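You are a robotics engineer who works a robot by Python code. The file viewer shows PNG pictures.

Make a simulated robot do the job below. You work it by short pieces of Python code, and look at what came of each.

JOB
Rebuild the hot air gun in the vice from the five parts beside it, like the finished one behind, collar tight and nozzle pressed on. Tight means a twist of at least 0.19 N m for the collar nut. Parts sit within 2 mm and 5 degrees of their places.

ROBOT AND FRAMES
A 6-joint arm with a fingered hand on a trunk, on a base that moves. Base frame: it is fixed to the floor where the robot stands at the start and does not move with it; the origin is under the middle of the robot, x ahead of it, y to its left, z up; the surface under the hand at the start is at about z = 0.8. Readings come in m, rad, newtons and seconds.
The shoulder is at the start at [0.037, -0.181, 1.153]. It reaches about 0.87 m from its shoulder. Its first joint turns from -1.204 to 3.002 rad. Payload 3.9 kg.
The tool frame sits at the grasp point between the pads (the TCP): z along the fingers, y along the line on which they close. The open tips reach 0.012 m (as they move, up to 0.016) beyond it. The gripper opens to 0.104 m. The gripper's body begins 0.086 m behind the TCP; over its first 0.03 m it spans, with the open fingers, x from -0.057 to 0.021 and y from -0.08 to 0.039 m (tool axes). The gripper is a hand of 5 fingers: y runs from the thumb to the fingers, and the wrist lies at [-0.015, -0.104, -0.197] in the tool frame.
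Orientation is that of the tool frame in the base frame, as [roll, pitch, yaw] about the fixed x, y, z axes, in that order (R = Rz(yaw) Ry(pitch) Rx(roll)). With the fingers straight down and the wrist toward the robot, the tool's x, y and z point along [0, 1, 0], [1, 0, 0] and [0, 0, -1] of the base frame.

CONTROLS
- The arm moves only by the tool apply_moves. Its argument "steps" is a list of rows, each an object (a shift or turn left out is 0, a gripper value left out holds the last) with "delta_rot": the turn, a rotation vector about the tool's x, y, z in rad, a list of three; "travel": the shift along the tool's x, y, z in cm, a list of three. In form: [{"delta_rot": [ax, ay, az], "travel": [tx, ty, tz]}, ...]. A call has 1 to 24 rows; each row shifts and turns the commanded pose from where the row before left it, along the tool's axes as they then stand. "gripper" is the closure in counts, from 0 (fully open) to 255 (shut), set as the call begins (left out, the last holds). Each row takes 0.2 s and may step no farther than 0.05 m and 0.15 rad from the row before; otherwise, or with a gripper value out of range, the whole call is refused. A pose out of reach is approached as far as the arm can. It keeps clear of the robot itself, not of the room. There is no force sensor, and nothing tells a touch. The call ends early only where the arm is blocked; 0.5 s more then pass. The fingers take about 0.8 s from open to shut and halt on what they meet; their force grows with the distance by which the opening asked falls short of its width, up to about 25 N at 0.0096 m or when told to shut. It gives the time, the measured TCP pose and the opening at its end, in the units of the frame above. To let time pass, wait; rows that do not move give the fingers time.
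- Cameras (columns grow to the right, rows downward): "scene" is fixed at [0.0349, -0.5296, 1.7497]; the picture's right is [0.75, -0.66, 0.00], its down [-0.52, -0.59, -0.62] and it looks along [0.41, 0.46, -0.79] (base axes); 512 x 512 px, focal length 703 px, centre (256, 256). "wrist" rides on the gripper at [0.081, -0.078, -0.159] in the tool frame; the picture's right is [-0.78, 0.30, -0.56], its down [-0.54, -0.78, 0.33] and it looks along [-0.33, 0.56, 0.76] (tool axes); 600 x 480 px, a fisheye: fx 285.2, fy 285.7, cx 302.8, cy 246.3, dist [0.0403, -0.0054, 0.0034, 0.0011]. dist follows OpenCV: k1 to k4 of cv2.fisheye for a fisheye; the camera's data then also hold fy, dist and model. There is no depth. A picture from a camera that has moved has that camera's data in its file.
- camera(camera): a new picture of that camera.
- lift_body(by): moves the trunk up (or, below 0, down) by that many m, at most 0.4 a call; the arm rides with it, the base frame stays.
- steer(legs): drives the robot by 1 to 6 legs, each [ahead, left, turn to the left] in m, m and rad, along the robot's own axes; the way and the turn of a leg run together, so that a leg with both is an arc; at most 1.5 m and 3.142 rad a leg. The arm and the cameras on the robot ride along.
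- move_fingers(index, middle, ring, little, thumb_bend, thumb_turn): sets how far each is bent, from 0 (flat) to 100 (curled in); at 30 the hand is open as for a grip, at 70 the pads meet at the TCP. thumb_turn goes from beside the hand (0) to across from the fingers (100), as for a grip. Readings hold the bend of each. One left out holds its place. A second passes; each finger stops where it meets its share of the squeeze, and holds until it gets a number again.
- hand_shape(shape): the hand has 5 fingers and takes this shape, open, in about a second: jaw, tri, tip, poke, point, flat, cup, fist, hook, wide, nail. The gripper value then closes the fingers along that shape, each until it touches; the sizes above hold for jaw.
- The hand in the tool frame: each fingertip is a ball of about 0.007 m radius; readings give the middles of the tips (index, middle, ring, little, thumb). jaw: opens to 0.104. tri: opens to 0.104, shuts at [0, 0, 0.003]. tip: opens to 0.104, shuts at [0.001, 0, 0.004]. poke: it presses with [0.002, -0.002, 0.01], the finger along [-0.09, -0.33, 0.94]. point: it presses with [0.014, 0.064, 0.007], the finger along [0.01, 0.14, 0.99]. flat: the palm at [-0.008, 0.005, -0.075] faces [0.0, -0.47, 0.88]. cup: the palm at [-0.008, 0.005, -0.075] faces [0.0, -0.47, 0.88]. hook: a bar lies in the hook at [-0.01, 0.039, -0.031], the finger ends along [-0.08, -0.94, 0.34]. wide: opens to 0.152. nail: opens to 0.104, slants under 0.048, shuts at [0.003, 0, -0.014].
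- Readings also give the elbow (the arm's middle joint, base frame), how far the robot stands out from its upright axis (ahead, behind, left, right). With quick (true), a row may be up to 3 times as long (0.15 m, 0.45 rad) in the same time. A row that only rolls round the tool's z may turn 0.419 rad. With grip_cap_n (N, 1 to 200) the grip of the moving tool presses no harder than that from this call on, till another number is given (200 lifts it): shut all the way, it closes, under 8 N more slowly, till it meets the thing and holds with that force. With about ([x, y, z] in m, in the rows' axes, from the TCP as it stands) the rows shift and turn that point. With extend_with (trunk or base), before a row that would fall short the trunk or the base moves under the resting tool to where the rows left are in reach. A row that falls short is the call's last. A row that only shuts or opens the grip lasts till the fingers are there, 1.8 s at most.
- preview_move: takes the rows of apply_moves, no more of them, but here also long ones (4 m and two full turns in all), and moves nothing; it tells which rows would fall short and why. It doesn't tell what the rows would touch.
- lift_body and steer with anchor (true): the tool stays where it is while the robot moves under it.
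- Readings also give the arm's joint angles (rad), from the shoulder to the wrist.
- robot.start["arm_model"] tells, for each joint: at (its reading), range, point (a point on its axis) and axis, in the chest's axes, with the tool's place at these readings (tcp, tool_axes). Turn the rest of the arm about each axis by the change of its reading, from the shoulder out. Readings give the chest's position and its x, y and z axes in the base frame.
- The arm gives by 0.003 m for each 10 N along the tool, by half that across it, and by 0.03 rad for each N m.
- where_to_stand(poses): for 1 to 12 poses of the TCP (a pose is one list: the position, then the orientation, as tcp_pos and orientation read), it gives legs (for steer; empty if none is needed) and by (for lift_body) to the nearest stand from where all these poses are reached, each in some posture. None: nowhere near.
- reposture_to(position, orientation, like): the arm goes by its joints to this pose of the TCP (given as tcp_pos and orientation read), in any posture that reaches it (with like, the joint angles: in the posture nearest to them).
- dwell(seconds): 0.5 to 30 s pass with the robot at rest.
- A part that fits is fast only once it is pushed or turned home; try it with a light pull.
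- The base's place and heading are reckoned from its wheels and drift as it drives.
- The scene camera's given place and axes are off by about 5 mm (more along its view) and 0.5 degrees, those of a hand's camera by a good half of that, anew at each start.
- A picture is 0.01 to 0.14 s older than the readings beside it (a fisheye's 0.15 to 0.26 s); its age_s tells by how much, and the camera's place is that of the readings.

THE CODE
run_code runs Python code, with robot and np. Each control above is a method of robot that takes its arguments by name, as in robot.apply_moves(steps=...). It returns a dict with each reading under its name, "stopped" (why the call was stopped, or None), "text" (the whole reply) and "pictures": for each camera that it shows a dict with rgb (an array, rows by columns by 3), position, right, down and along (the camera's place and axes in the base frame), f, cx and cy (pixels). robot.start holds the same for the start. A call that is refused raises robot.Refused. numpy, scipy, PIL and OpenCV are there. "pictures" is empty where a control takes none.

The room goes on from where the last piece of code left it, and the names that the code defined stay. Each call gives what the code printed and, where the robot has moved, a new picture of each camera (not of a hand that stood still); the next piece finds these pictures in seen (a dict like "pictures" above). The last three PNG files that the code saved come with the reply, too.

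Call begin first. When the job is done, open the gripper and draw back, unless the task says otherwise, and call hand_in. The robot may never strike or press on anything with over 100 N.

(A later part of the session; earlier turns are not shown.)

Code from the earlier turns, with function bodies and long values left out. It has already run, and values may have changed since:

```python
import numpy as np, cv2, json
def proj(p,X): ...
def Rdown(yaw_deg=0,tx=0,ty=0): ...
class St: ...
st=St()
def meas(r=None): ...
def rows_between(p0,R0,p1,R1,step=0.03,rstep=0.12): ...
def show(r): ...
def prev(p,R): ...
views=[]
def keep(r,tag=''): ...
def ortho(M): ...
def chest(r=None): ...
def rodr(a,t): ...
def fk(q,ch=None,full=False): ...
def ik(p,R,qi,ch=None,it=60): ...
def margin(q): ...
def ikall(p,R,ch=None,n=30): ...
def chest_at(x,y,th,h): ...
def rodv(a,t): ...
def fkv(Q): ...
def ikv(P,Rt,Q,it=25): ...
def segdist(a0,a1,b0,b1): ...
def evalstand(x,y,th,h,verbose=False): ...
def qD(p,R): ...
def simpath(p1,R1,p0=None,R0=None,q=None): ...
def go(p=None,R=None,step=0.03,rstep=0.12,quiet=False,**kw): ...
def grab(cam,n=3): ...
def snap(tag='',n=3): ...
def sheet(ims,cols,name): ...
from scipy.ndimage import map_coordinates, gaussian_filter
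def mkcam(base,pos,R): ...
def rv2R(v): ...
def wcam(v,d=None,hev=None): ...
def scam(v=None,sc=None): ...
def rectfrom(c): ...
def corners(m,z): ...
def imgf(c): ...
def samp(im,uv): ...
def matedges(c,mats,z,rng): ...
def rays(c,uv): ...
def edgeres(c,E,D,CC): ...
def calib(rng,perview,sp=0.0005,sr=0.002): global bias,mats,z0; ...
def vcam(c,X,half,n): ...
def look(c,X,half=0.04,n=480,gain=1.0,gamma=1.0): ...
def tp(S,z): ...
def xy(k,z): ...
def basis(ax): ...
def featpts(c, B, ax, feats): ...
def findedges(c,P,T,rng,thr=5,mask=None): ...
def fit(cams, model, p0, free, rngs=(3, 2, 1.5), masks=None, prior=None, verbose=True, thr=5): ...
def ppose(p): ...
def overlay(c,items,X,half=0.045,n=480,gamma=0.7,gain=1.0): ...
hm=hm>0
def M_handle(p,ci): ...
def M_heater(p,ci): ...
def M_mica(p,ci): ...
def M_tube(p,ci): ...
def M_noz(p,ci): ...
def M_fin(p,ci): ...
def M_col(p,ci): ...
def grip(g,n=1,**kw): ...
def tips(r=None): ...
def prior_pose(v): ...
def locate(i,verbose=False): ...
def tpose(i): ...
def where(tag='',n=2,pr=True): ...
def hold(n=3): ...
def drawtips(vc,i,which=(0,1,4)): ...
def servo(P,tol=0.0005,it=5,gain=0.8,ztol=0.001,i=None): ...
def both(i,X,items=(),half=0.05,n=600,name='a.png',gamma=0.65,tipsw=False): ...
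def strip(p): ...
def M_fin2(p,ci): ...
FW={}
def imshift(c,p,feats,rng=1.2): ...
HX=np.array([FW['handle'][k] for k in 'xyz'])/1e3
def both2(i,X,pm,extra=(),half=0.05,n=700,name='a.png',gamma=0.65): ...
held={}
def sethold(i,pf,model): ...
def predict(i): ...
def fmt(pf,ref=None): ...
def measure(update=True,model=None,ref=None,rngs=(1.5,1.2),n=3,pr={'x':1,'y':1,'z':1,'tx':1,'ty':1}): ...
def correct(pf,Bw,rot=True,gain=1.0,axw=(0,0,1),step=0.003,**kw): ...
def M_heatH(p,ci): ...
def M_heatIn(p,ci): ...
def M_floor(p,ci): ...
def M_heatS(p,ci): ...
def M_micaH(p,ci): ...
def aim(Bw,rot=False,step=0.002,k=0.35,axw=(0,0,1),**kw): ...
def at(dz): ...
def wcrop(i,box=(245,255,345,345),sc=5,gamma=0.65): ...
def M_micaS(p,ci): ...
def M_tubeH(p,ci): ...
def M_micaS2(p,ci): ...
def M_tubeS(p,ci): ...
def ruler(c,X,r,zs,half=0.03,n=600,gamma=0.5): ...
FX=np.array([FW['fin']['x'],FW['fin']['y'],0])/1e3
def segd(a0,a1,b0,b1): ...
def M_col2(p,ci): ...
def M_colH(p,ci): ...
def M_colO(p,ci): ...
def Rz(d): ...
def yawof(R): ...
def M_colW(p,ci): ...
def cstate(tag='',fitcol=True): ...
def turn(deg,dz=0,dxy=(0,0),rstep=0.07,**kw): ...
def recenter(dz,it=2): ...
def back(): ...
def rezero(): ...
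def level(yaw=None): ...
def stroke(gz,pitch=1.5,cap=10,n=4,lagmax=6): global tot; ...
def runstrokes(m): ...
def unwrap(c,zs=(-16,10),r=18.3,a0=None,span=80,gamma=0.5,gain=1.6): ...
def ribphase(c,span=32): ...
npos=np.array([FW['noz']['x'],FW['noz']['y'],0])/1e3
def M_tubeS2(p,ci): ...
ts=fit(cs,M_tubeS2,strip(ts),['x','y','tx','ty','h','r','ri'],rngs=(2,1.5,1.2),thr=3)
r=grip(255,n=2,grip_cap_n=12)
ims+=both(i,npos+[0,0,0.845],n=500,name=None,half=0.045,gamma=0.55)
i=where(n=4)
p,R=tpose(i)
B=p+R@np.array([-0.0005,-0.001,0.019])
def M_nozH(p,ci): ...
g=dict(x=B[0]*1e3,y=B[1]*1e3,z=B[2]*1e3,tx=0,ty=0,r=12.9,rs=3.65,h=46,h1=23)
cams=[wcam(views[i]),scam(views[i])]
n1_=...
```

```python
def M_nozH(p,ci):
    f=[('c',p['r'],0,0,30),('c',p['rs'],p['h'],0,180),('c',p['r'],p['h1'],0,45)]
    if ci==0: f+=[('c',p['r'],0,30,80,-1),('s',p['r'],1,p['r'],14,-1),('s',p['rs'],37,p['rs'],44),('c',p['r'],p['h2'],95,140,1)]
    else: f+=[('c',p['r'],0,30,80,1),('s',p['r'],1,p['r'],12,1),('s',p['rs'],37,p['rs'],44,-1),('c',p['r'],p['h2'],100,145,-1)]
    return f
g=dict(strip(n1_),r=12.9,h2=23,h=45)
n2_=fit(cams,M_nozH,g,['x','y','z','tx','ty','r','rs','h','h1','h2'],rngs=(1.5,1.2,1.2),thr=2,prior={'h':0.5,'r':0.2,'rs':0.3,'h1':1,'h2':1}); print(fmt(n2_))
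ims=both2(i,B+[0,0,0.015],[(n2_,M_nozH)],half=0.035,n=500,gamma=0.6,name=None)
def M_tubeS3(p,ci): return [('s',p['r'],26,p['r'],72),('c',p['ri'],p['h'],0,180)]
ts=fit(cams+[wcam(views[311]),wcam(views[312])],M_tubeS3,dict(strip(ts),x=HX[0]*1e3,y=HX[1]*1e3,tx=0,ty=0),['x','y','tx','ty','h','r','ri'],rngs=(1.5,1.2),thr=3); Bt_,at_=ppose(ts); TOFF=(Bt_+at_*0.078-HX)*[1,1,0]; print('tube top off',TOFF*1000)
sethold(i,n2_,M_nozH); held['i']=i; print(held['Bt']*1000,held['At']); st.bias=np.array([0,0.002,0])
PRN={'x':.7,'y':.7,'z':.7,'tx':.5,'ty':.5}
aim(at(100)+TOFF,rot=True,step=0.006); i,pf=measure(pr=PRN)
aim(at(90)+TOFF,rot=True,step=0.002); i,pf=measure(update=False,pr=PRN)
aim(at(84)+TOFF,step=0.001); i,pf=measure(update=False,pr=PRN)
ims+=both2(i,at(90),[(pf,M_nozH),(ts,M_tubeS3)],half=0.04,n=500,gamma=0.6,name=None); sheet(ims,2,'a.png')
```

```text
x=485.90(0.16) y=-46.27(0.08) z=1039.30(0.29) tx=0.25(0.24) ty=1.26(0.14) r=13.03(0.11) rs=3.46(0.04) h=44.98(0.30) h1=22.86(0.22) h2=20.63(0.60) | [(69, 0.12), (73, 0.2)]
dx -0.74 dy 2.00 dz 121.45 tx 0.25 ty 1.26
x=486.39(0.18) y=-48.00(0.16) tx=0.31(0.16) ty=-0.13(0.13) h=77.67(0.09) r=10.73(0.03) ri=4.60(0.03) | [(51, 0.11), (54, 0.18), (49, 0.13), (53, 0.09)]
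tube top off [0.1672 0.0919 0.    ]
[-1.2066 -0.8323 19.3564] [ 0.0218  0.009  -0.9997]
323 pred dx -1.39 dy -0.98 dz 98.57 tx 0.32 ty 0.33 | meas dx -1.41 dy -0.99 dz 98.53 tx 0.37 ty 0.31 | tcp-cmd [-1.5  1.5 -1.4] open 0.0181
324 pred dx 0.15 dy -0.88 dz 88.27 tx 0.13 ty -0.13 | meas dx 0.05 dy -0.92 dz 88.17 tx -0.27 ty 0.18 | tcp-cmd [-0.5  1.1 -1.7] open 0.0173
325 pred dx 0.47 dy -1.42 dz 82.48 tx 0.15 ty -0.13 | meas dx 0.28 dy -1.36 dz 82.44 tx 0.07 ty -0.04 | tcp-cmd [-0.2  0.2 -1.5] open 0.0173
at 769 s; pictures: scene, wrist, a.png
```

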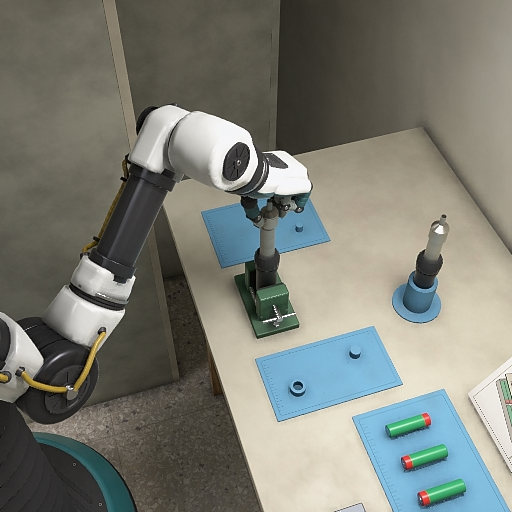

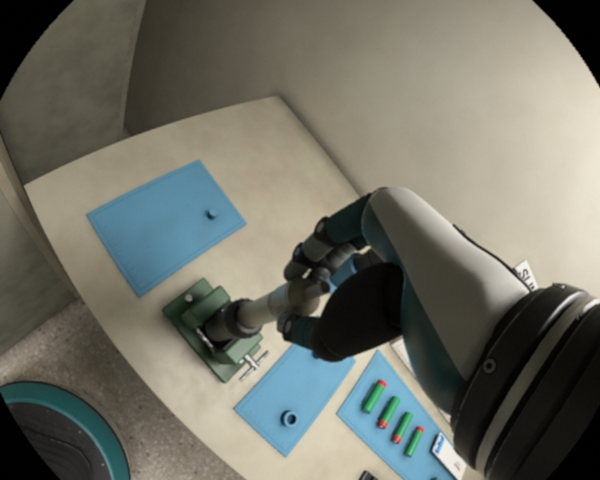

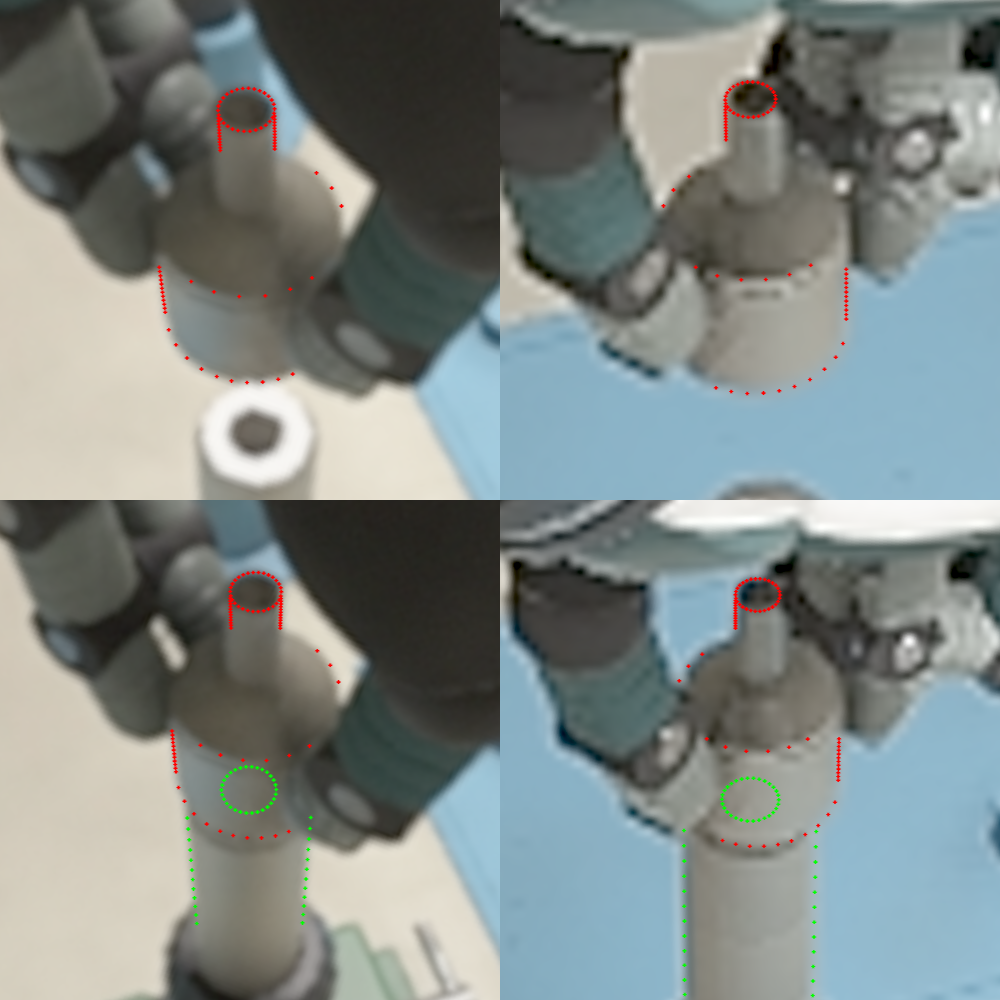

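```python
def offs(pf): return np.array([pf['x'],pf['y']])-(HX+TOFF)[:2]*1e3
aim(at(81+1.5)+TOFF,step=0.001,k=0.7); i,pf=measure(update=False,pr=PRN)
for k in range(3):
    if np.linalg.norm(offs(pf))<0.8: break
    aim(at(80.5+1.5)+TOFF,step=0.001,k=0.5); i,pf=measure(update=False,pr=PRN)
ims=[]
for dz in (78,75.5,73,70,67):
    aim(at(dz+1.5)+TOFF,step=0.001,k=0.3); i,pf=measure(update=False,pr=PRN)
    ims.append(both2(i,at(85),[(pf,M_nozH)],half=0.04,n=360,name=None,gamma=0.6))
    if pf['z']-HX[2]*1e3-dz>2 or np.hypot(pf['tx'],pf['ty'])>3: print('resist'); break
sheet([x[0] for x in ims]+[x[1] for x in ims],len(ims),'a.png')
```

```text
326 pred dx 0.28 dy 0.15 dz 81.06 tx 0.16 ty -0.13 | meas dx 0.38 dy 0.01 dz 81.01 tx -0.32 ty 0.22 | tcp-cmd [-0.2  0.7 -1.4] open 0.0173
327 pred dx 1.11 dy -0.58 dz 79.34 tx 0.17 ty -0.13 | meas dx 0.90 dy -0.53 dz 79.24 tx 0.06 ty -0.06 | tcp-cmd [ 0.7  0.  -0.2] open 0.0173
328 pred dx -0.20 dy 0.15 dz 76.82 tx 0.15 ty -0.15 | meas dx -0.38 dy 0.13 dz 76.93 tx -0.15 ty 0.23 | tcp-cmd [-0.3  0.6 -0.2] open 0.0173
329 pred dx -0.44 dy 0.14 dz 74.18 tx 0.15 ty -0.14 | meas dx -0.58 dy 0.11 dz 74.40 tx -0.28 ty 0.31 | tcp-cmd [-0.7  0.6 -0.3] open 0.0173
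330 pred dx 0.64 dy 0.31 dz 71.41 tx 0.21 ty -0.17 | meas dx 0.05 dy 0.41 dz 71.64 tx 0.83 ty 0.21 | tcp-cmd [ 0.2  0.7 -0.1] open 0.0177
331 pred dx 0.38 dy 0.46 dz 69.43 tx 0.15 ty -0.13 | meas dx 0.23 dy 0.60 dz 69.73 tx -0.86 ty 0.05 | tcp-cmd [0.1 1.  0.9] open 0.0176
resist
at 778 s; pictures: scene, wrist, a.png
```

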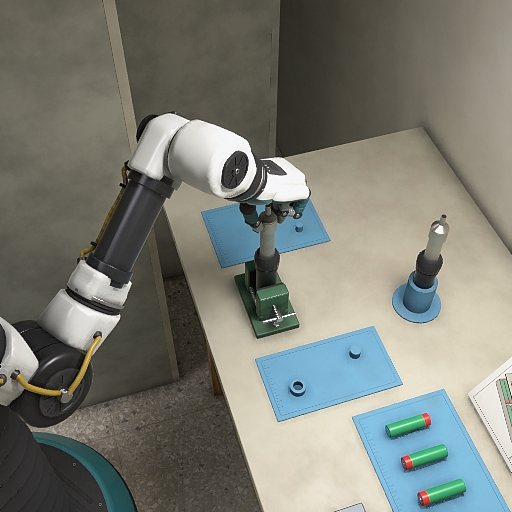

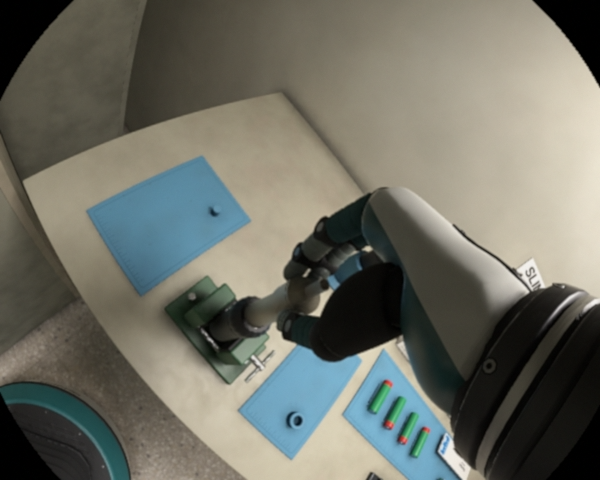

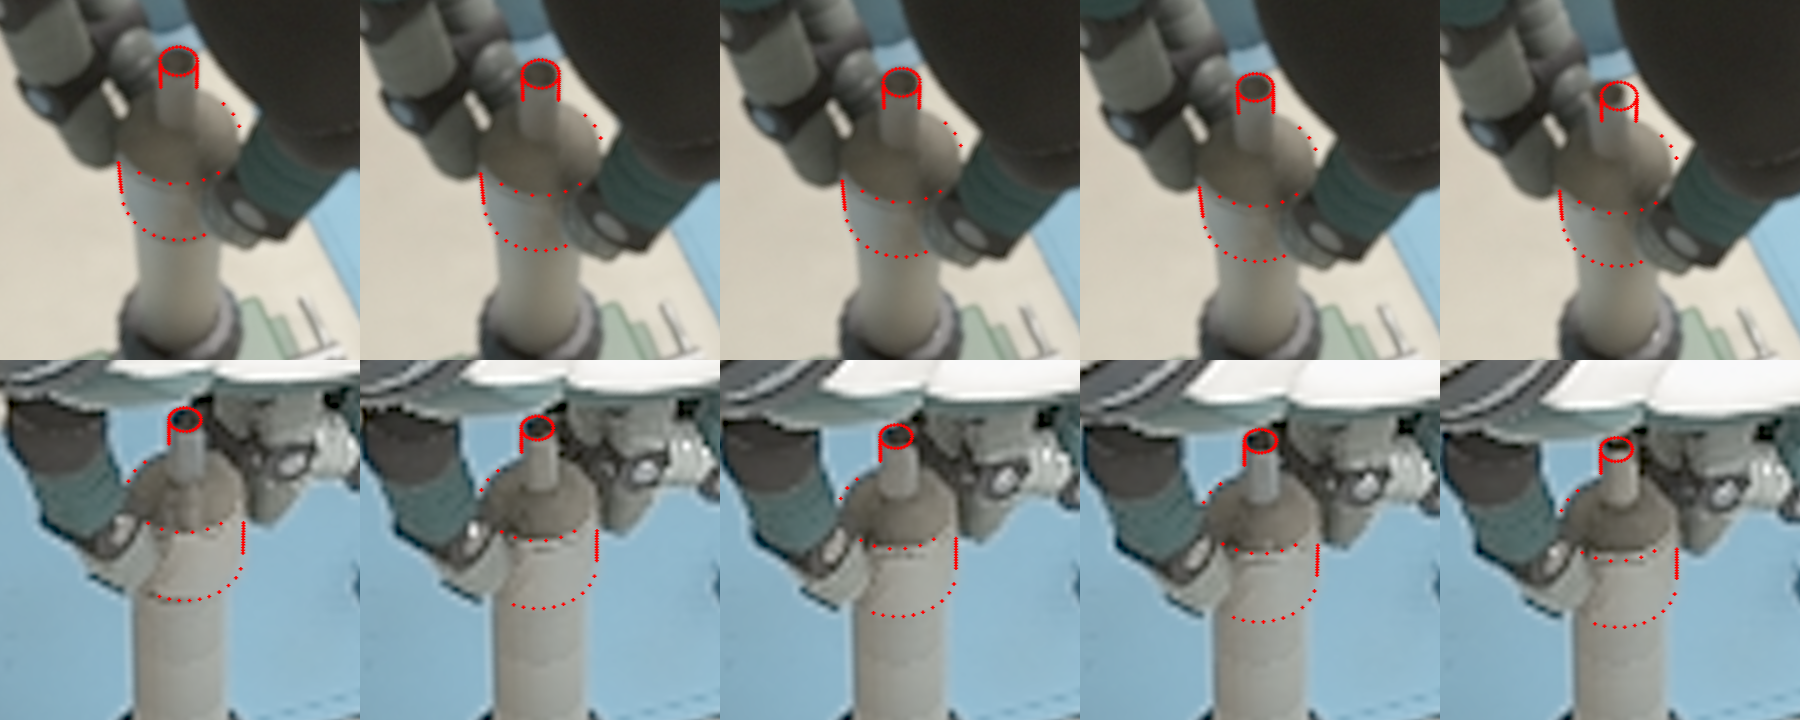

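```python
grip(255,n=2,grip_cap_n=22); ims=[]
for k in range(8):
    go(st.p+[0,0,-0.0025],step=0.001,quiet=True); i,pf=measure(update=False,pr={'x':.7,'y':.7,'z':2,'tx':.7,'ty':.7},rngs=(2,1.5,1.2))
    ims.append(both2(i,at(80),[(pf,M_nozH)],half=0.04,n=300,name=None,gamma=0.6))
    lag=(tpose(i)[0]-st.p)[2]*1e3
    if lag>6.5 or np.hypot(pf['tx'],pf['ty'])>3: print('resist',lag); break
sheet([x[0] for x in ims[-6:]]+[x[1] for x in ims[-6:]],len(ims[-6:]),'a.png')
```

```text
332 pred dx 0.22 dy 0.24 dz 66.79 tx 0.16 ty -0.17 | meas dx 0.18 dy 0.34 dz 67.50 tx 1.76 ty 1.24 | tcp-cmd [-0.1  0.7  0.8] open 0.0155
333 pred dx 0.96 dy 0.62 dz 65.25 tx 0.18 ty -0.12 | meas dx 0.72 dy 0.52 dz 66.24 tx 2.05 ty 1.88 | tcp-cmd [0.7 1.1 1.8] open 0.0153
334 pred dx 0.57 dy 0.74 dz 63.62 tx 0.05 ty -0.18 | meas dx 0.60 dy 0.61 dz 64.59 tx 1.19 ty 1.28 | tcp-cmd [0.2 1.2 2.6] open 0.0153
335 pred dx 0.43 dy 0.45 dz 62.41 tx -0.20 ty -0.25 | meas dx 0.46 dy 0.40 dz 63.56 tx 0.76 ty 0.87 | tcp-cmd [0.  0.9 3.9] open 0.0153
336 pred dx 0.42 dy 0.62 dz 61.40 tx -0.31 ty -0.16 | meas dx 0.54 dy 0.59 dz 62.94 tx 0.32 ty 0.92 | tcp-cmd [-0.   1.1  5.4] open 0.0148
337 pred dx 0.47 dy 0.89 dz 60.62 tx -0.45 ty -0.17 | meas dx 0.39 dy 0.77 dz 62.13 tx 0.24 ty 1.32 | tcp-cmd [-0.   1.4  7.1] open 0.0149
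resist 7.127851284770892
at 787 s; pictures: scene, wrist, a.png
```

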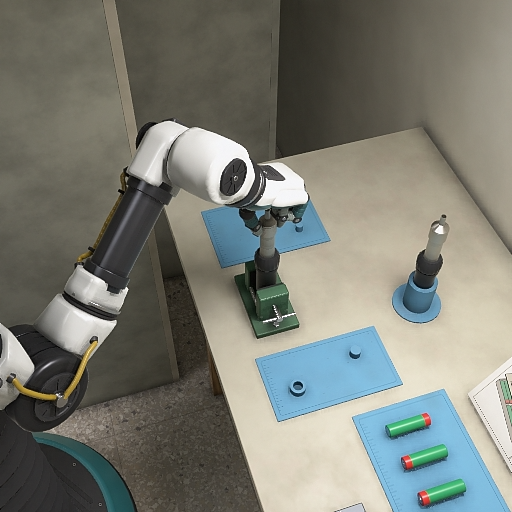

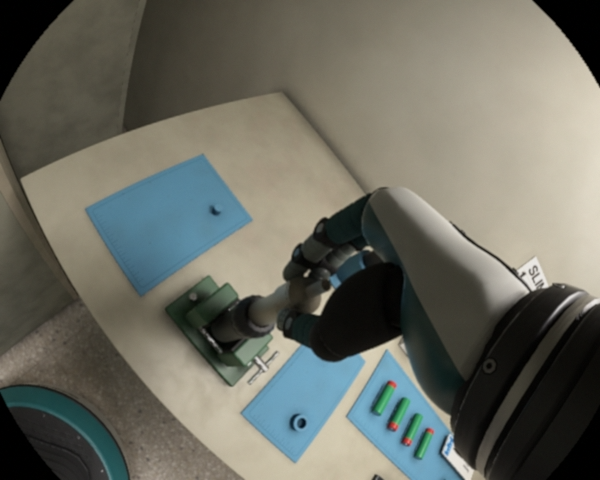

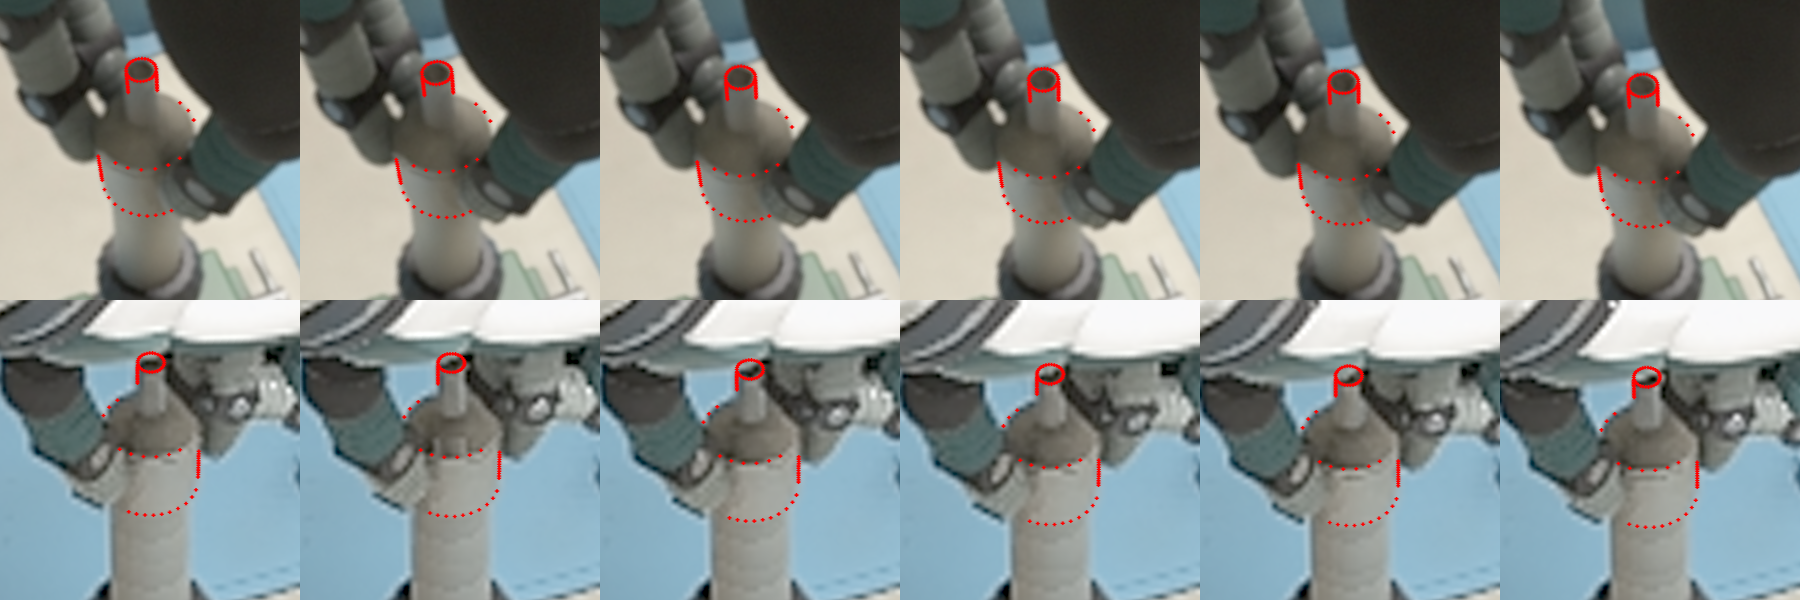

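```python
def gapz(c,X,zc,r=17.3):
    d=c['position']-X; ac=np.arctan2(d[1],d[0]); A=ac+np.radians(np.arange(-35,36,2.)); Z=np.arange(zc-5,zc+5,0.1)
    P=np.stack([np.broadcast_to(X[0]+r/1e3*np.cos(A),(len(Z),len(A))),np.broadcast_to(X[1]+r/1e3*np.sin(A),(len(Z),len(A))),np.broadcast_to(Z[:,None]/1e3,(len(Z),len(A)))],-1)
    pr=samp(imgf(c),proj(c,P)).mean((1,2)); pr=gaussian_filter(pr,3)-gaussian_filter(pr,25)
    return round(float(Z[pr.argmin()]),2),round(float(np.degrees(np.arctan2(c['position'][2]-zc/1e3,np.hypot(*d[:2])))),0)
print('mine',[gapz(wcam(views[k]),HX,906.5) for k in (313,314,316,319,321)],gapz(scam(views[319]),HX,906.5))
print('fin ',[gapz(wcam(views[k]),FX,898) for k in (10,11,12,55,110,112,313,314,316,319)],gapz(scam(),FX,898))
def M_top(p,ci): return [('s',p['rs'],p['zt']-12,p['rs'],p['zt']-2),('c',p['rs'],p['zt'],100,180),('s',p['rn'],p['zt']-42,p['rn'],p['zt']-26),('s',p['rn']-0.8,p['zs']+0.7,5.5,p['zs']+7)]
g=dict(x=FX[0]*1e3,y=FX[1]*1e3,z=800,rs=3.65,zt=211.5,rn=12.8,zs=188.5)
fcs=[wcam(views[k]) for k in (10,11,12,55,58,110,112,313,314,316,319)]
ft=fit(fcs,M_top,g,['x','y','rs','zt','rn','zs'],rngs=(1.5,1.2),thr=2)
sheet([overlay(c,[(ft,M_top(ft,0))],FX+[0,0,0.99],0.035,400) for c in fcs[-4:]],4,'a.png')
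```

```text
mine [(905.3, 56.0), (906.1, 43.0), (905.6, 38.0), (905.9, 26.0), (905.7, 36.0)] (905.6, 52.0)
fin  [(897.0, 44.0), (896.9, 47.0), (897.4, 38.0), (897.9, 18.0), (897.6, 26.0), (897.4, 32.0), (897.4, 36.0), (897.7, 25.0), (897.8, 21.0), (897.3, 14.0)] (896.4, 50.0)
x=672.01(0.06) y=-210.47(0.02) rs=3.73(0.02) zt=211.54(0.03) rn=12.83(0.02) zs=188.09(0.04) | [(82, 0.12), (83, 0.2), (84, 0.05), (77, 0.09), (84, 0.16), (84, 0.13), (84, 0.15), (84, 0.06), (84, 0.27), (74, 0.28), (71, 0.43)]
at 787 s; pictures: a.png
```

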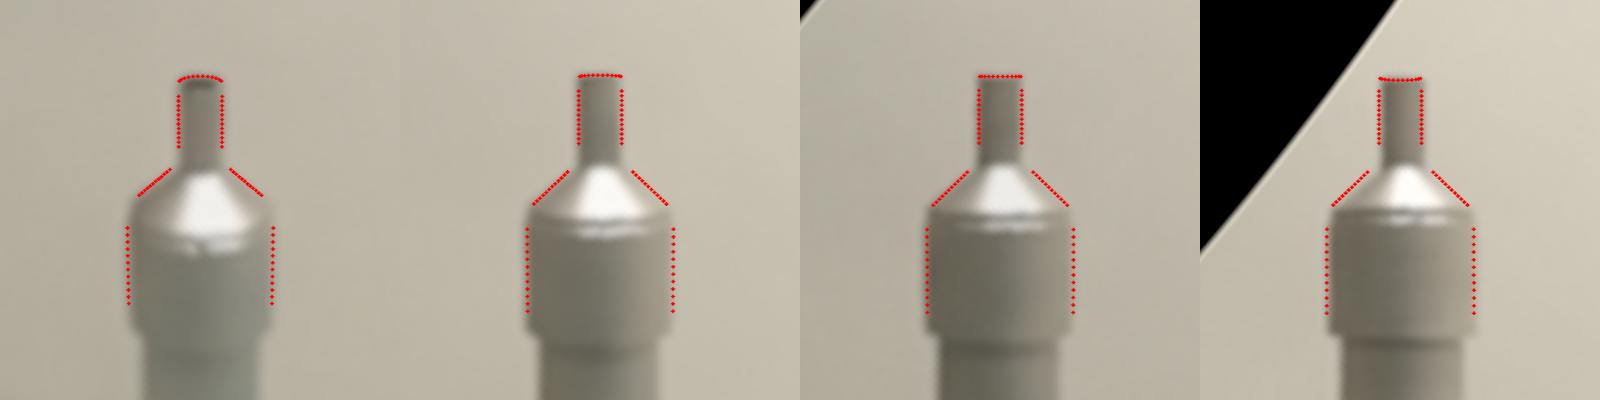

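```python
grip(255,n=2,grip_cap_n=30); ims=[]; prevz=pf['z']; sethold(i,pf,M_nozH)
for k in range(7):
    go(st.p+[0,-0.0001,-0.002],step=0.001,quiet=True); i,pf=measure(update=False,pr={'x':.7,'y':.7,'z':2,'tx':.7,'ty':.7},rngs=(2,1.5,1.2))
    ims.append(both2(i,at(80),[(pf,M_nozH)],half=0.04,n=300,name=None,gamma=0.6))
    lag=(tpose(i)[0]-st.p)[2]*1e3; slip=pf['z']-predict(i)['z']; print('    top %.1f lag %.1f slip %.1f'%(pf['z']+45-HX[2]*1e3,lag,slip),tips()[[0,1,4]].ravel())
    if lag>13 or slip>4 or np.hypot(pf['tx'],pf['ty'])>3: print('stop'); break
sheet([x[0] for x in ims[-6:]]+[x[1] for x in ims[-6:]],len(ims[-6:]),'a.png')
```

```text
338 pred dx 0.86 dy 1.92 dz 57.90 tx 0.44 ty 1.31 | meas dx 0.80 dy 0.63 dz 58.08 tx -0.41 ty -0.12 | tcp-cmd [0.5 2.6 4.9] open 0.0152
    top 103.1 lag 4.9 slip 0.2 [  7.4  13.5   4.3  -9.9  14.6   3.3  -0.2 -18.1   2.7]
339 pred dx 1.03 dy 1.40 dz 57.47 tx 0.29 ty 1.22 | meas dx 0.46 dy 0.01 dz 57.27 tx 1.17 ty 1.13 | tcp-cmd [0.6 2.2 6.5] open 0.0152
    top 102.3 lag 6.5 slip -0.2 [  6.8  13.6   4.   -9.9  14.6   3.3   1.1 -18.1   3.1]
340 pred dx 1.16 dy 1.37 dz 57.24 tx 0.23 ty 1.17 | meas dx 1.28 dy -0.73 dz 57.38 tx -0.30 ty 1.46 | tcp-cmd [0.7 2.2 8.2] open 0.0153
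    top 102.4 lag 8.2 slip 0.1 [  6.8  13.6   4.   -9.9  14.6   3.3  -0.2 -18.1   3. ]
341 pred dx 1.13 dy 1.35 dz 56.69 tx 0.04 ty 1.09 | meas dx 2.98 dy 1.05 dz 54.56 tx -0.12 ty -0.11 | tcp-cmd [0.6 2.3 9.7] open 0.0153
    top 99.6 lag 9.7 slip -2.1 [  6.7  12.9   4.1  -9.9  14.6   3.3  -1.3 -18.4   3.3]
342 pred dx 1.58 dy 1.23 dz 55.85 tx -0.07 ty 1.08 | meas dx 2.80 dy 0.94 dz 54.84 tx -0.19 ty 0.69 | tcp-cmd [ 1.1  2.3 10.9] open 0.0157
    top 99.8 lag 10.9 slip -1.0 [  6.7  12.9   4.1  -9.9  14.6   3.3   1.4 -17.3   2.5]
343 pred dx 1.38 dy 1.61 dz 55.27 tx -0.15 ty 1.13 | meas dx 2.79 dy 1.04 dz 54.86 tx -0.56 ty 0.82 | tcp-cmd [ 0.8  2.8 12.3] open 0.0157
    top 99.9 lag 12.3 slip -0.4 [  6.7  12.9   4.1  -9.9  14.6   3.3   1.4 -17.3   2.5]
344 pred dx 1.61 dy 1.63 dz 53.33 tx -0.21 ty 1.06 | meas dx 3.37 dy 1.04 dz 54.17 tx 0.25 ty 2.29 | tcp-cmd [ 1.   2.9 12.3] open 0.0155
    top 99.2 lag 12.3 slip 0.8 [  7.5  10.9   4.4  -9.9  14.6   3.3   2.2 -18.5   2.3]
at 797 s; pictures: scene, wrist, a.png
```

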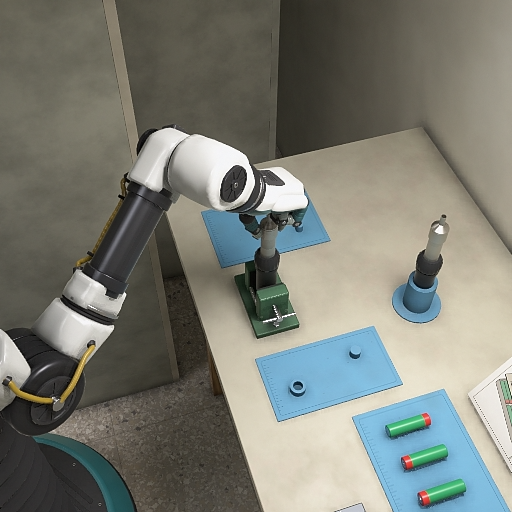

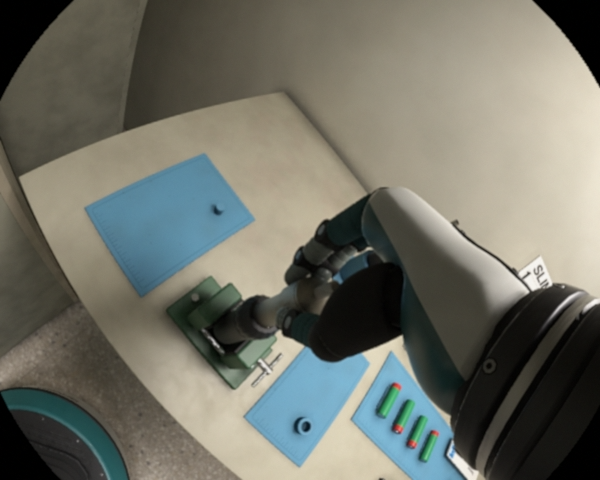

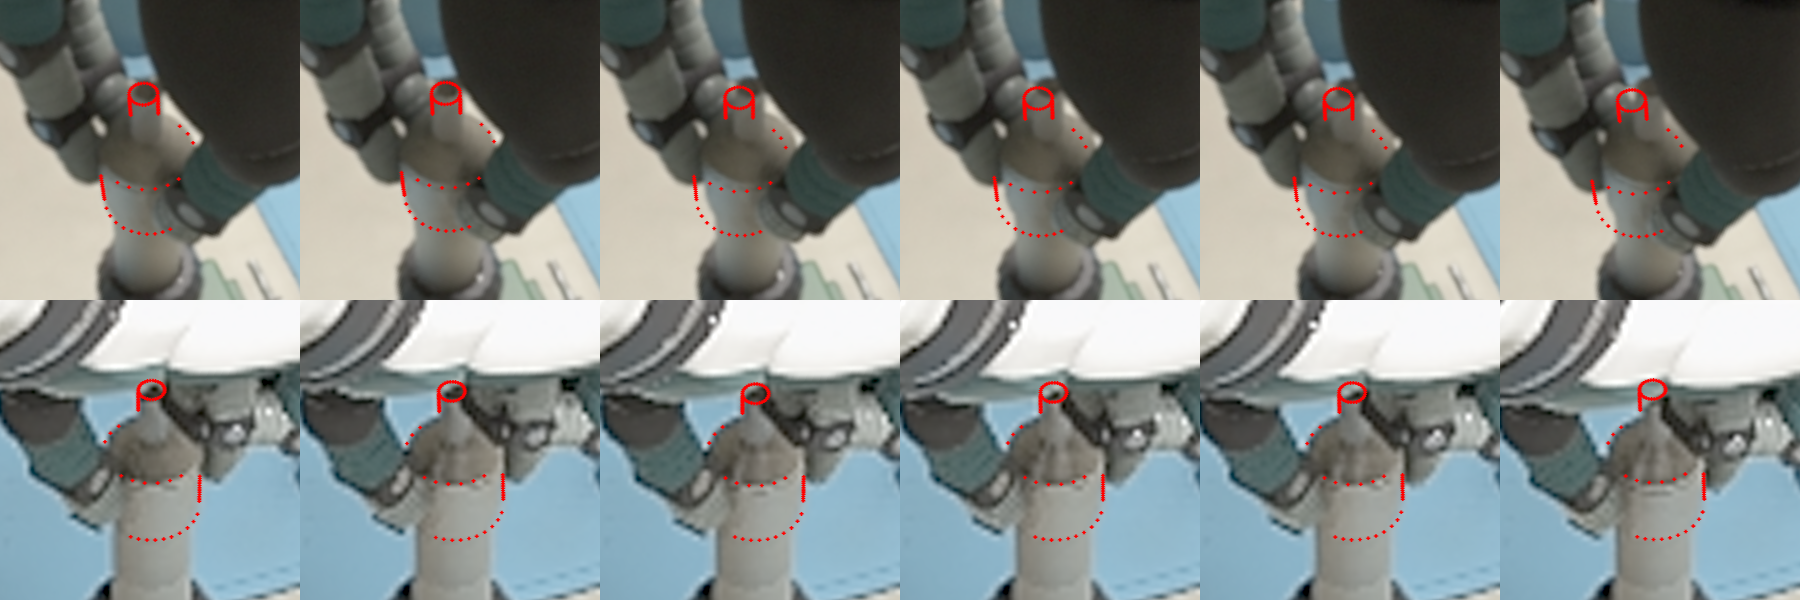

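```python
go(st.p+[0,0.0008,0.0115],step=0.002,quiet=True); i=where()
r=grip(165); r=grip(130); print(r['opening']); held['i']=where(); rezero()
go(at(150),Rdown(0),step=0.008); i1=where(n=3)
go([0.50,-0.19,1.07],step=0.02); i2=where(n=3)
go([0.49,-0.24,0.99],step=0.015); i3=where(n=3)
go([0.47,-0.26,0.94],step=0.015); i4=where(n=3)
g=dict(strip(ft),x=HX[0]*1e3,y=HX[1]*1e3,zt=ft['zt']+8.3,zs=ft['zs']+8.3)
def M_top2(p,ci): return M_top(p,ci) if ci<2 else M_top(p,ci)[:3]
ncs=[wcam(views[k]) for k in (i4,i3,i2,i1)]
nt=fit(ncs,M_top2,g,['x','y','zt','zs','rs','rn'],rngs=(2.5,1.5,1.2),thr=2); print('tip above face',nt['zt']+800-HX[2]*1e3,'target',ft['zt']+800+8.3-HX[2]*1e3,'shoulder',nt['zs']-ft['zs'])
sheet([overlay(c,[(nt,M_top2(nt,k))],at(80),0.035,450) for k,c in enumerate(ncs)],4,'a.png')
```

```text
view 345 true [488.85 -45.67 990.19] -cmd [1.2  2.26 1.91] rot [-0.4 -1.1  1.5] q [ 0.284  0.19   1.848  0.073 -1.482  0.239] ch [-0.1017, 0.1335, 1.3461]
0.05
view 346 true [489.32 -46.84 987.33] -cmd [ 1.67  1.08 -0.95] rot [-2.7  2.7 -0.4] q [ 0.283  0.188  1.843  0.068 -1.48   0.239] ch [-0.1013, 0.132, 1.3477]
t 804.3 p [ 0.4854 -0.0492  1.0662] err_mm [-1.2431 -0.9306 -1.652 ] rot_err [-0.003  -0.0056  0.0002] open 0.0505 stop None
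view 347 true [ 484.77  -48.84 1066.31] -cmd [-1.88 -0.57 -1.55] rot [-3.  -6.2  1.1] q [ 0.414  0.199  1.955  0.065 -1.728  0.216] ch [-0.1011, 0.132, 1.3477]
t 807.0 p [ 0.5001 -0.1901  1.0699] err_mm [ 0.1 -0.1 -0.1] rot_err [-0.003  -0.0056  0.0022] open 0.0505 stop None
view 348 true [ 499.77 -189.28 1070.21] -cmd [-0.23  0.72  0.21] rot [-2.4 -6.   1. ] q [ 0.284  0.777  1.869  0.597 -1.463  0.387] ch [-0.1016, 0.1294, 1.3459]
t 809.3 p [ 0.4897 -0.2406  0.9925] err_mm [-0.3 -0.6  2.5] rot_err [-0.003  -0.0056  0.0022] open 0.0505 stop None
view 349 true [ 490.81 -240.78  991.81] -cmd [ 0.81 -0.78  1.81] rot [-0.9 -4.5  1.1] q [ 0.094  0.866  1.733  0.66  -1.154  0.356] ch [-0.1017, 0.13, 1.3468]
t 811.6 p [ 0.4704 -0.2603  0.9414] err_mm [ 0.4 -0.3  1.4] rot_err [-0.003  -0.0056  0.0022] open 0.0505 stop None
view 350 true [ 470.78 -260.19  940.54] -cmd [ 0.78 -0.19  0.54] rot [ 0.4 -3.2  1.8] q [-0.03   0.874  1.677  0.66  -0.988  0.347] ch [-0.102, 0.1299, 1.3468]
x=487.39(0.03) y=-49.42(0.04) zt=220.39(0.09) zs=196.39(10.00) rs=3.76(0.04) rn=12.97(0.03) | [(14, 0.61), (59, 0.12), (44, 0.79), (50, 0.17)]
tip above face 102.537680737203 target 101.99144533954654 shoulder 8.300000000000011
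at 812 s; pictures: scene, wrist, a.png
```

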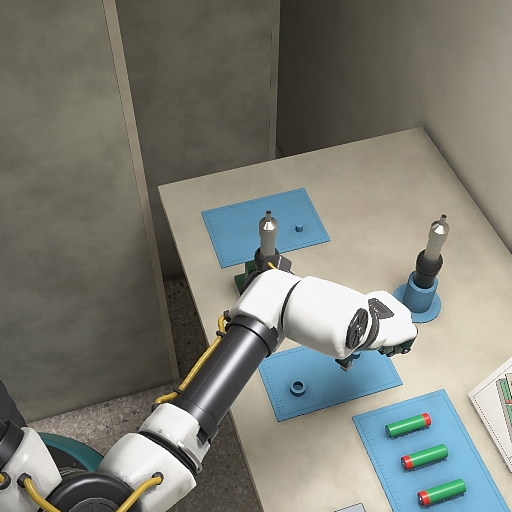

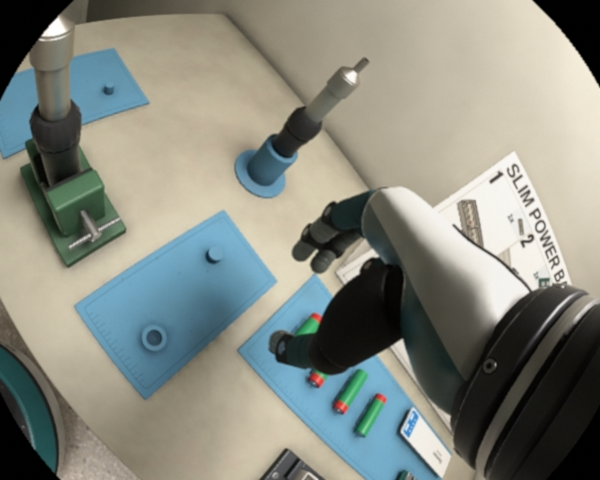

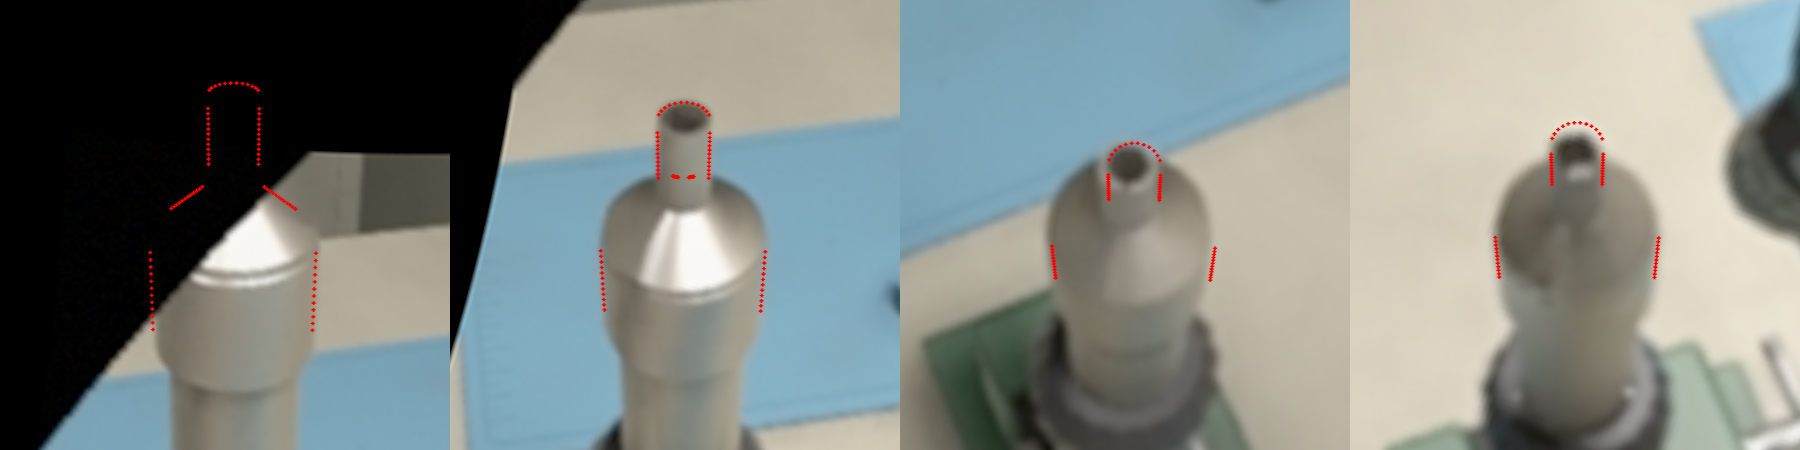

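```python
ks=[]
go([0.47,-0.25,1.02],step=0.015)
for P,Rr in [([0.45,-0.21,1.02],Rdown(55)),([0.47,-0.19,1.06],Rdown(35)),([0.46,-0.15,1.10],Rdown(0)),([0.47,-0.06,1.11],Rdown(-30)),([0.47,-0.02,1.10],Rdown(-40))]:
    try: go(P,Rr,step=0.02,quiet=True); ks.append(where(n=3,pr=False))
    except RuntimeError as e: print(str(e)[:150])
def M_all(p,ci): return [('s',p['rs'],p['zt']-11,p['rs'],p['zt']-2),('c',p['ri'],p['zt'],0,180),('s',p['rn'],p['zt']-42,p['rn'],p['zt']-26),('s',p['r'],p['zt']-78,p['r'],p['zt']-56)]
ncs=[wcam(views[k]) for k in ks]+[scam(views[350])]
g=dict(x=HX[0]*1e3,y=HX[1]*1e3,z=HX[2]*1e3,tx=0,ty=0,rs=3.7,ri=2.6,zt=102,rn=12.85,r=10.6)
na=fit(ncs,M_all,g,['x','y','tx','ty','zt','rs','ri','rn','r'],rngs=(2,1.5,1.2),thr=2.5,masks=[hm]*len(ks)+[None]); print(fmt(na)); Bq,aq=ppose(na); print('nozzle centre off axis',(Bq+aq*0.07-HX)*1000)
gf=dict(g,x=ft['x'],y=ft['y'],z=HX[2]*1e3-8.3)
fa=fit([wcam(views[k]) for k in (4,9,10,11,12,15)]+[scam()],M_all,gf,['x','y','tx','ty','zt','rs','ri','rn','r'],rngs=(1.5,1.2),thr=2.5,masks=[hm]*6+[None])
sheet([overlay(c,[(na,M_all(na,k))],at(55),0.055,500)[:,100:400] for k,c in enumerate(ncs)],6,'a.png')
```

```text
t 813.7 p [ 0.4678 -0.2496  1.0202] err_mm [-2.2  0.4  0.2] rot_err [-0.003  -0.0056  0.0002] open 0.0505 stop None
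x=486.48(0.09) y=-48.85(0.11) tx=0.18(0.07) ty=0.15(0.08) zt=102.81(0.09) rs=3.87(0.04) ri=2.72(0.05) rn=12.81(0.03) r=10.58(0.04) | [(97, 0.15), (93, 0.14), (94, 0.3), (93, 0.38), (88, 0.36), (98, 0.2)]
dx -0.17 dy -0.58 dz 0.00 tx 0.18 ty 0.15
nozzle centre off axis [ 0.0516 -0.3982 70.    ]
x=671.79(0.10) y=-210.25(0.07) tx=0.13(0.08) ty=-0.10(0.06) zt=102.33(0.06) rs=3.69(0.03) ri=2.99(0.04) rn=12.80(0.03) r=10.60(0.03) | [(95, 0.2), (102, 0.09), (100, 0.07), (100, 0.21), (95, 0.07), (41, 0.24), (102, 0.08)]
at 825 s; pictures: scene, wrist, a.png
```

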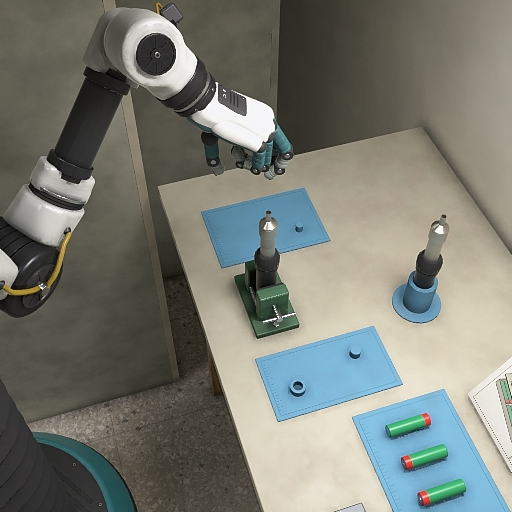

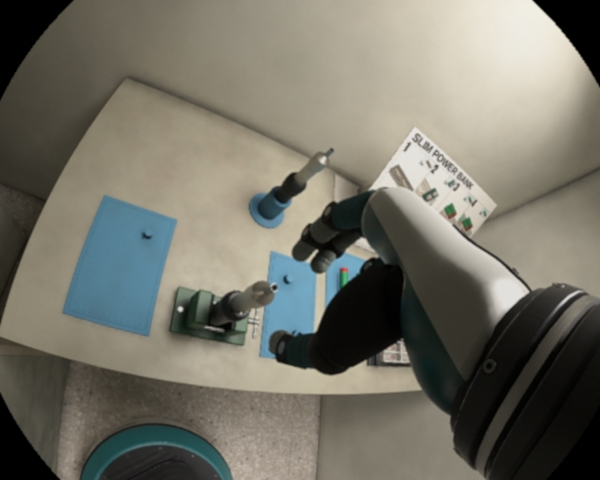

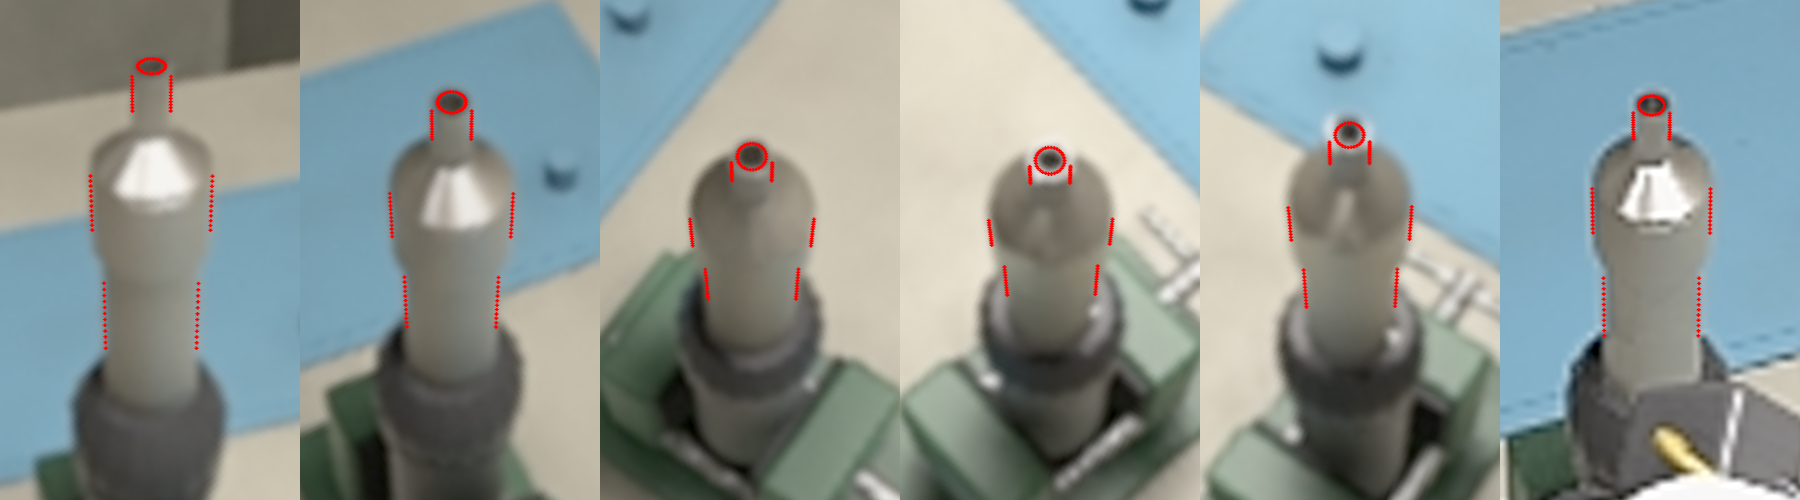

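```python
held['i']=ks[-1]; rezero()
NX=at(0)+[0.0,-0.0004,0]
go(NX+[0,0,0.17],Rdown(0),step=0.015,quiet=True); go(NX+[0,0,0.125],step=0.008,quiet=True); i=servo(NX+[0,0,0.125],tol=0.001,it=3,gain=0.7,ztol=0.002)
go(st.p+[0,0,-0.051],step=0.005,quiet=True); i=servo(NX+[0,0,0.074],tol=0.0007,it=3,gain=0.6)
def tipz(i):
    m=lambda p,ci: [('c',p['rs'],p['zt'],0,180),('c',12.9,p['zt']-22,0,40)]
    return round(float(fit([wcam(views[i])],m,dict(strip(na),rs=3.5),['zt'],rngs=(2,1.5),thr=2,verbose=False)['zt']),2)
print('open',tipz(i))
grip(162); grip(255,grip_cap_n=3); i=where(); print('gripped',tipz(i),st.last['opening']); z_=tpose(i)[0][2]; ims=[wcrop(i,(255,255,345,345),4,0.55)]
for k in range(3):
    go(st.p+[0,0,0.0012],step=0.0012,quiet=True); i=where(); print('  pulled',(k+1)*1.2,'hand rose %.1f'%((tpose(i)[0][2]-z_)*1e3),'tip',tipz(i)); ims.append(wcrop(i,(255,255,345,345),4,0.55))
grip(162); grip(130); i=where(); print('released',tipz(i)); held['i']=i; ims.append(wcrop(i,(255,255,345,345),4,0.55)); sheet(ims,5,'a.png')
```

```text
servo 356 err [-1.    0.83 -0.06]
  servo 357 err [0.03 0.06 0.56]
  servo 358 err [ 0.39  0.37 -0.12]
open 103.35
view 359 true [486.32 -48.99 991.89] -cmd [ 0.38 -0.9   0.08] rot [ 3.1  3.9 -1.8] q [ 0.293  0.183  1.852  0.049 -1.513  0.225] ch [-0.1017, 0.1328, 1.3468]
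gripped 102.71 0.018
view 360 true [486.18 -48.52 992.91] -cmd [ 0.24 -0.44 -0.1 ] rot [ 2.7  4.8 -1.7] q [ 0.293  0.182  1.855  0.045 -1.518  0.225] ch [-0.1013, 0.1326, 1.3468]
  pulled 1.2 hand rose 1.0 tip 102.09
view 361 true [486.49 -47.53 993.77] -cmd [ 0.55  0.56 -0.44] rot [ 2.4  5.  -1.6] q [ 0.297  0.176  1.855  0.042 -1.522  0.223] ch [-0.1012, 0.1324, 1.3468]
  pulled 2.4 hand rose 1.9 tip 101.26
view 362 true [487.01 -47.73 994.83] -cmd [ 1.07  0.36 -0.58] rot [ 2.9  4.7 -1.6] q [ 0.3    0.178  1.855  0.044 -1.524  0.223] ch [-0.1013, 0.1325, 1.3468]
  pulled 3.5999999999999996 hand rose 2.9 tip 102.13
view 363 true [486.24 -47.36 995.41] -cmd [0.3  0.73 0.  ] rot [ 2.9  4.1 -1.6] q [ 0.298  0.178  1.857  0.044 -1.525  0.223] ch [-0.1018, 0.1328, 1.3468]
released 101.86
at 844 s; pictures: scene, wrist, a.png
```

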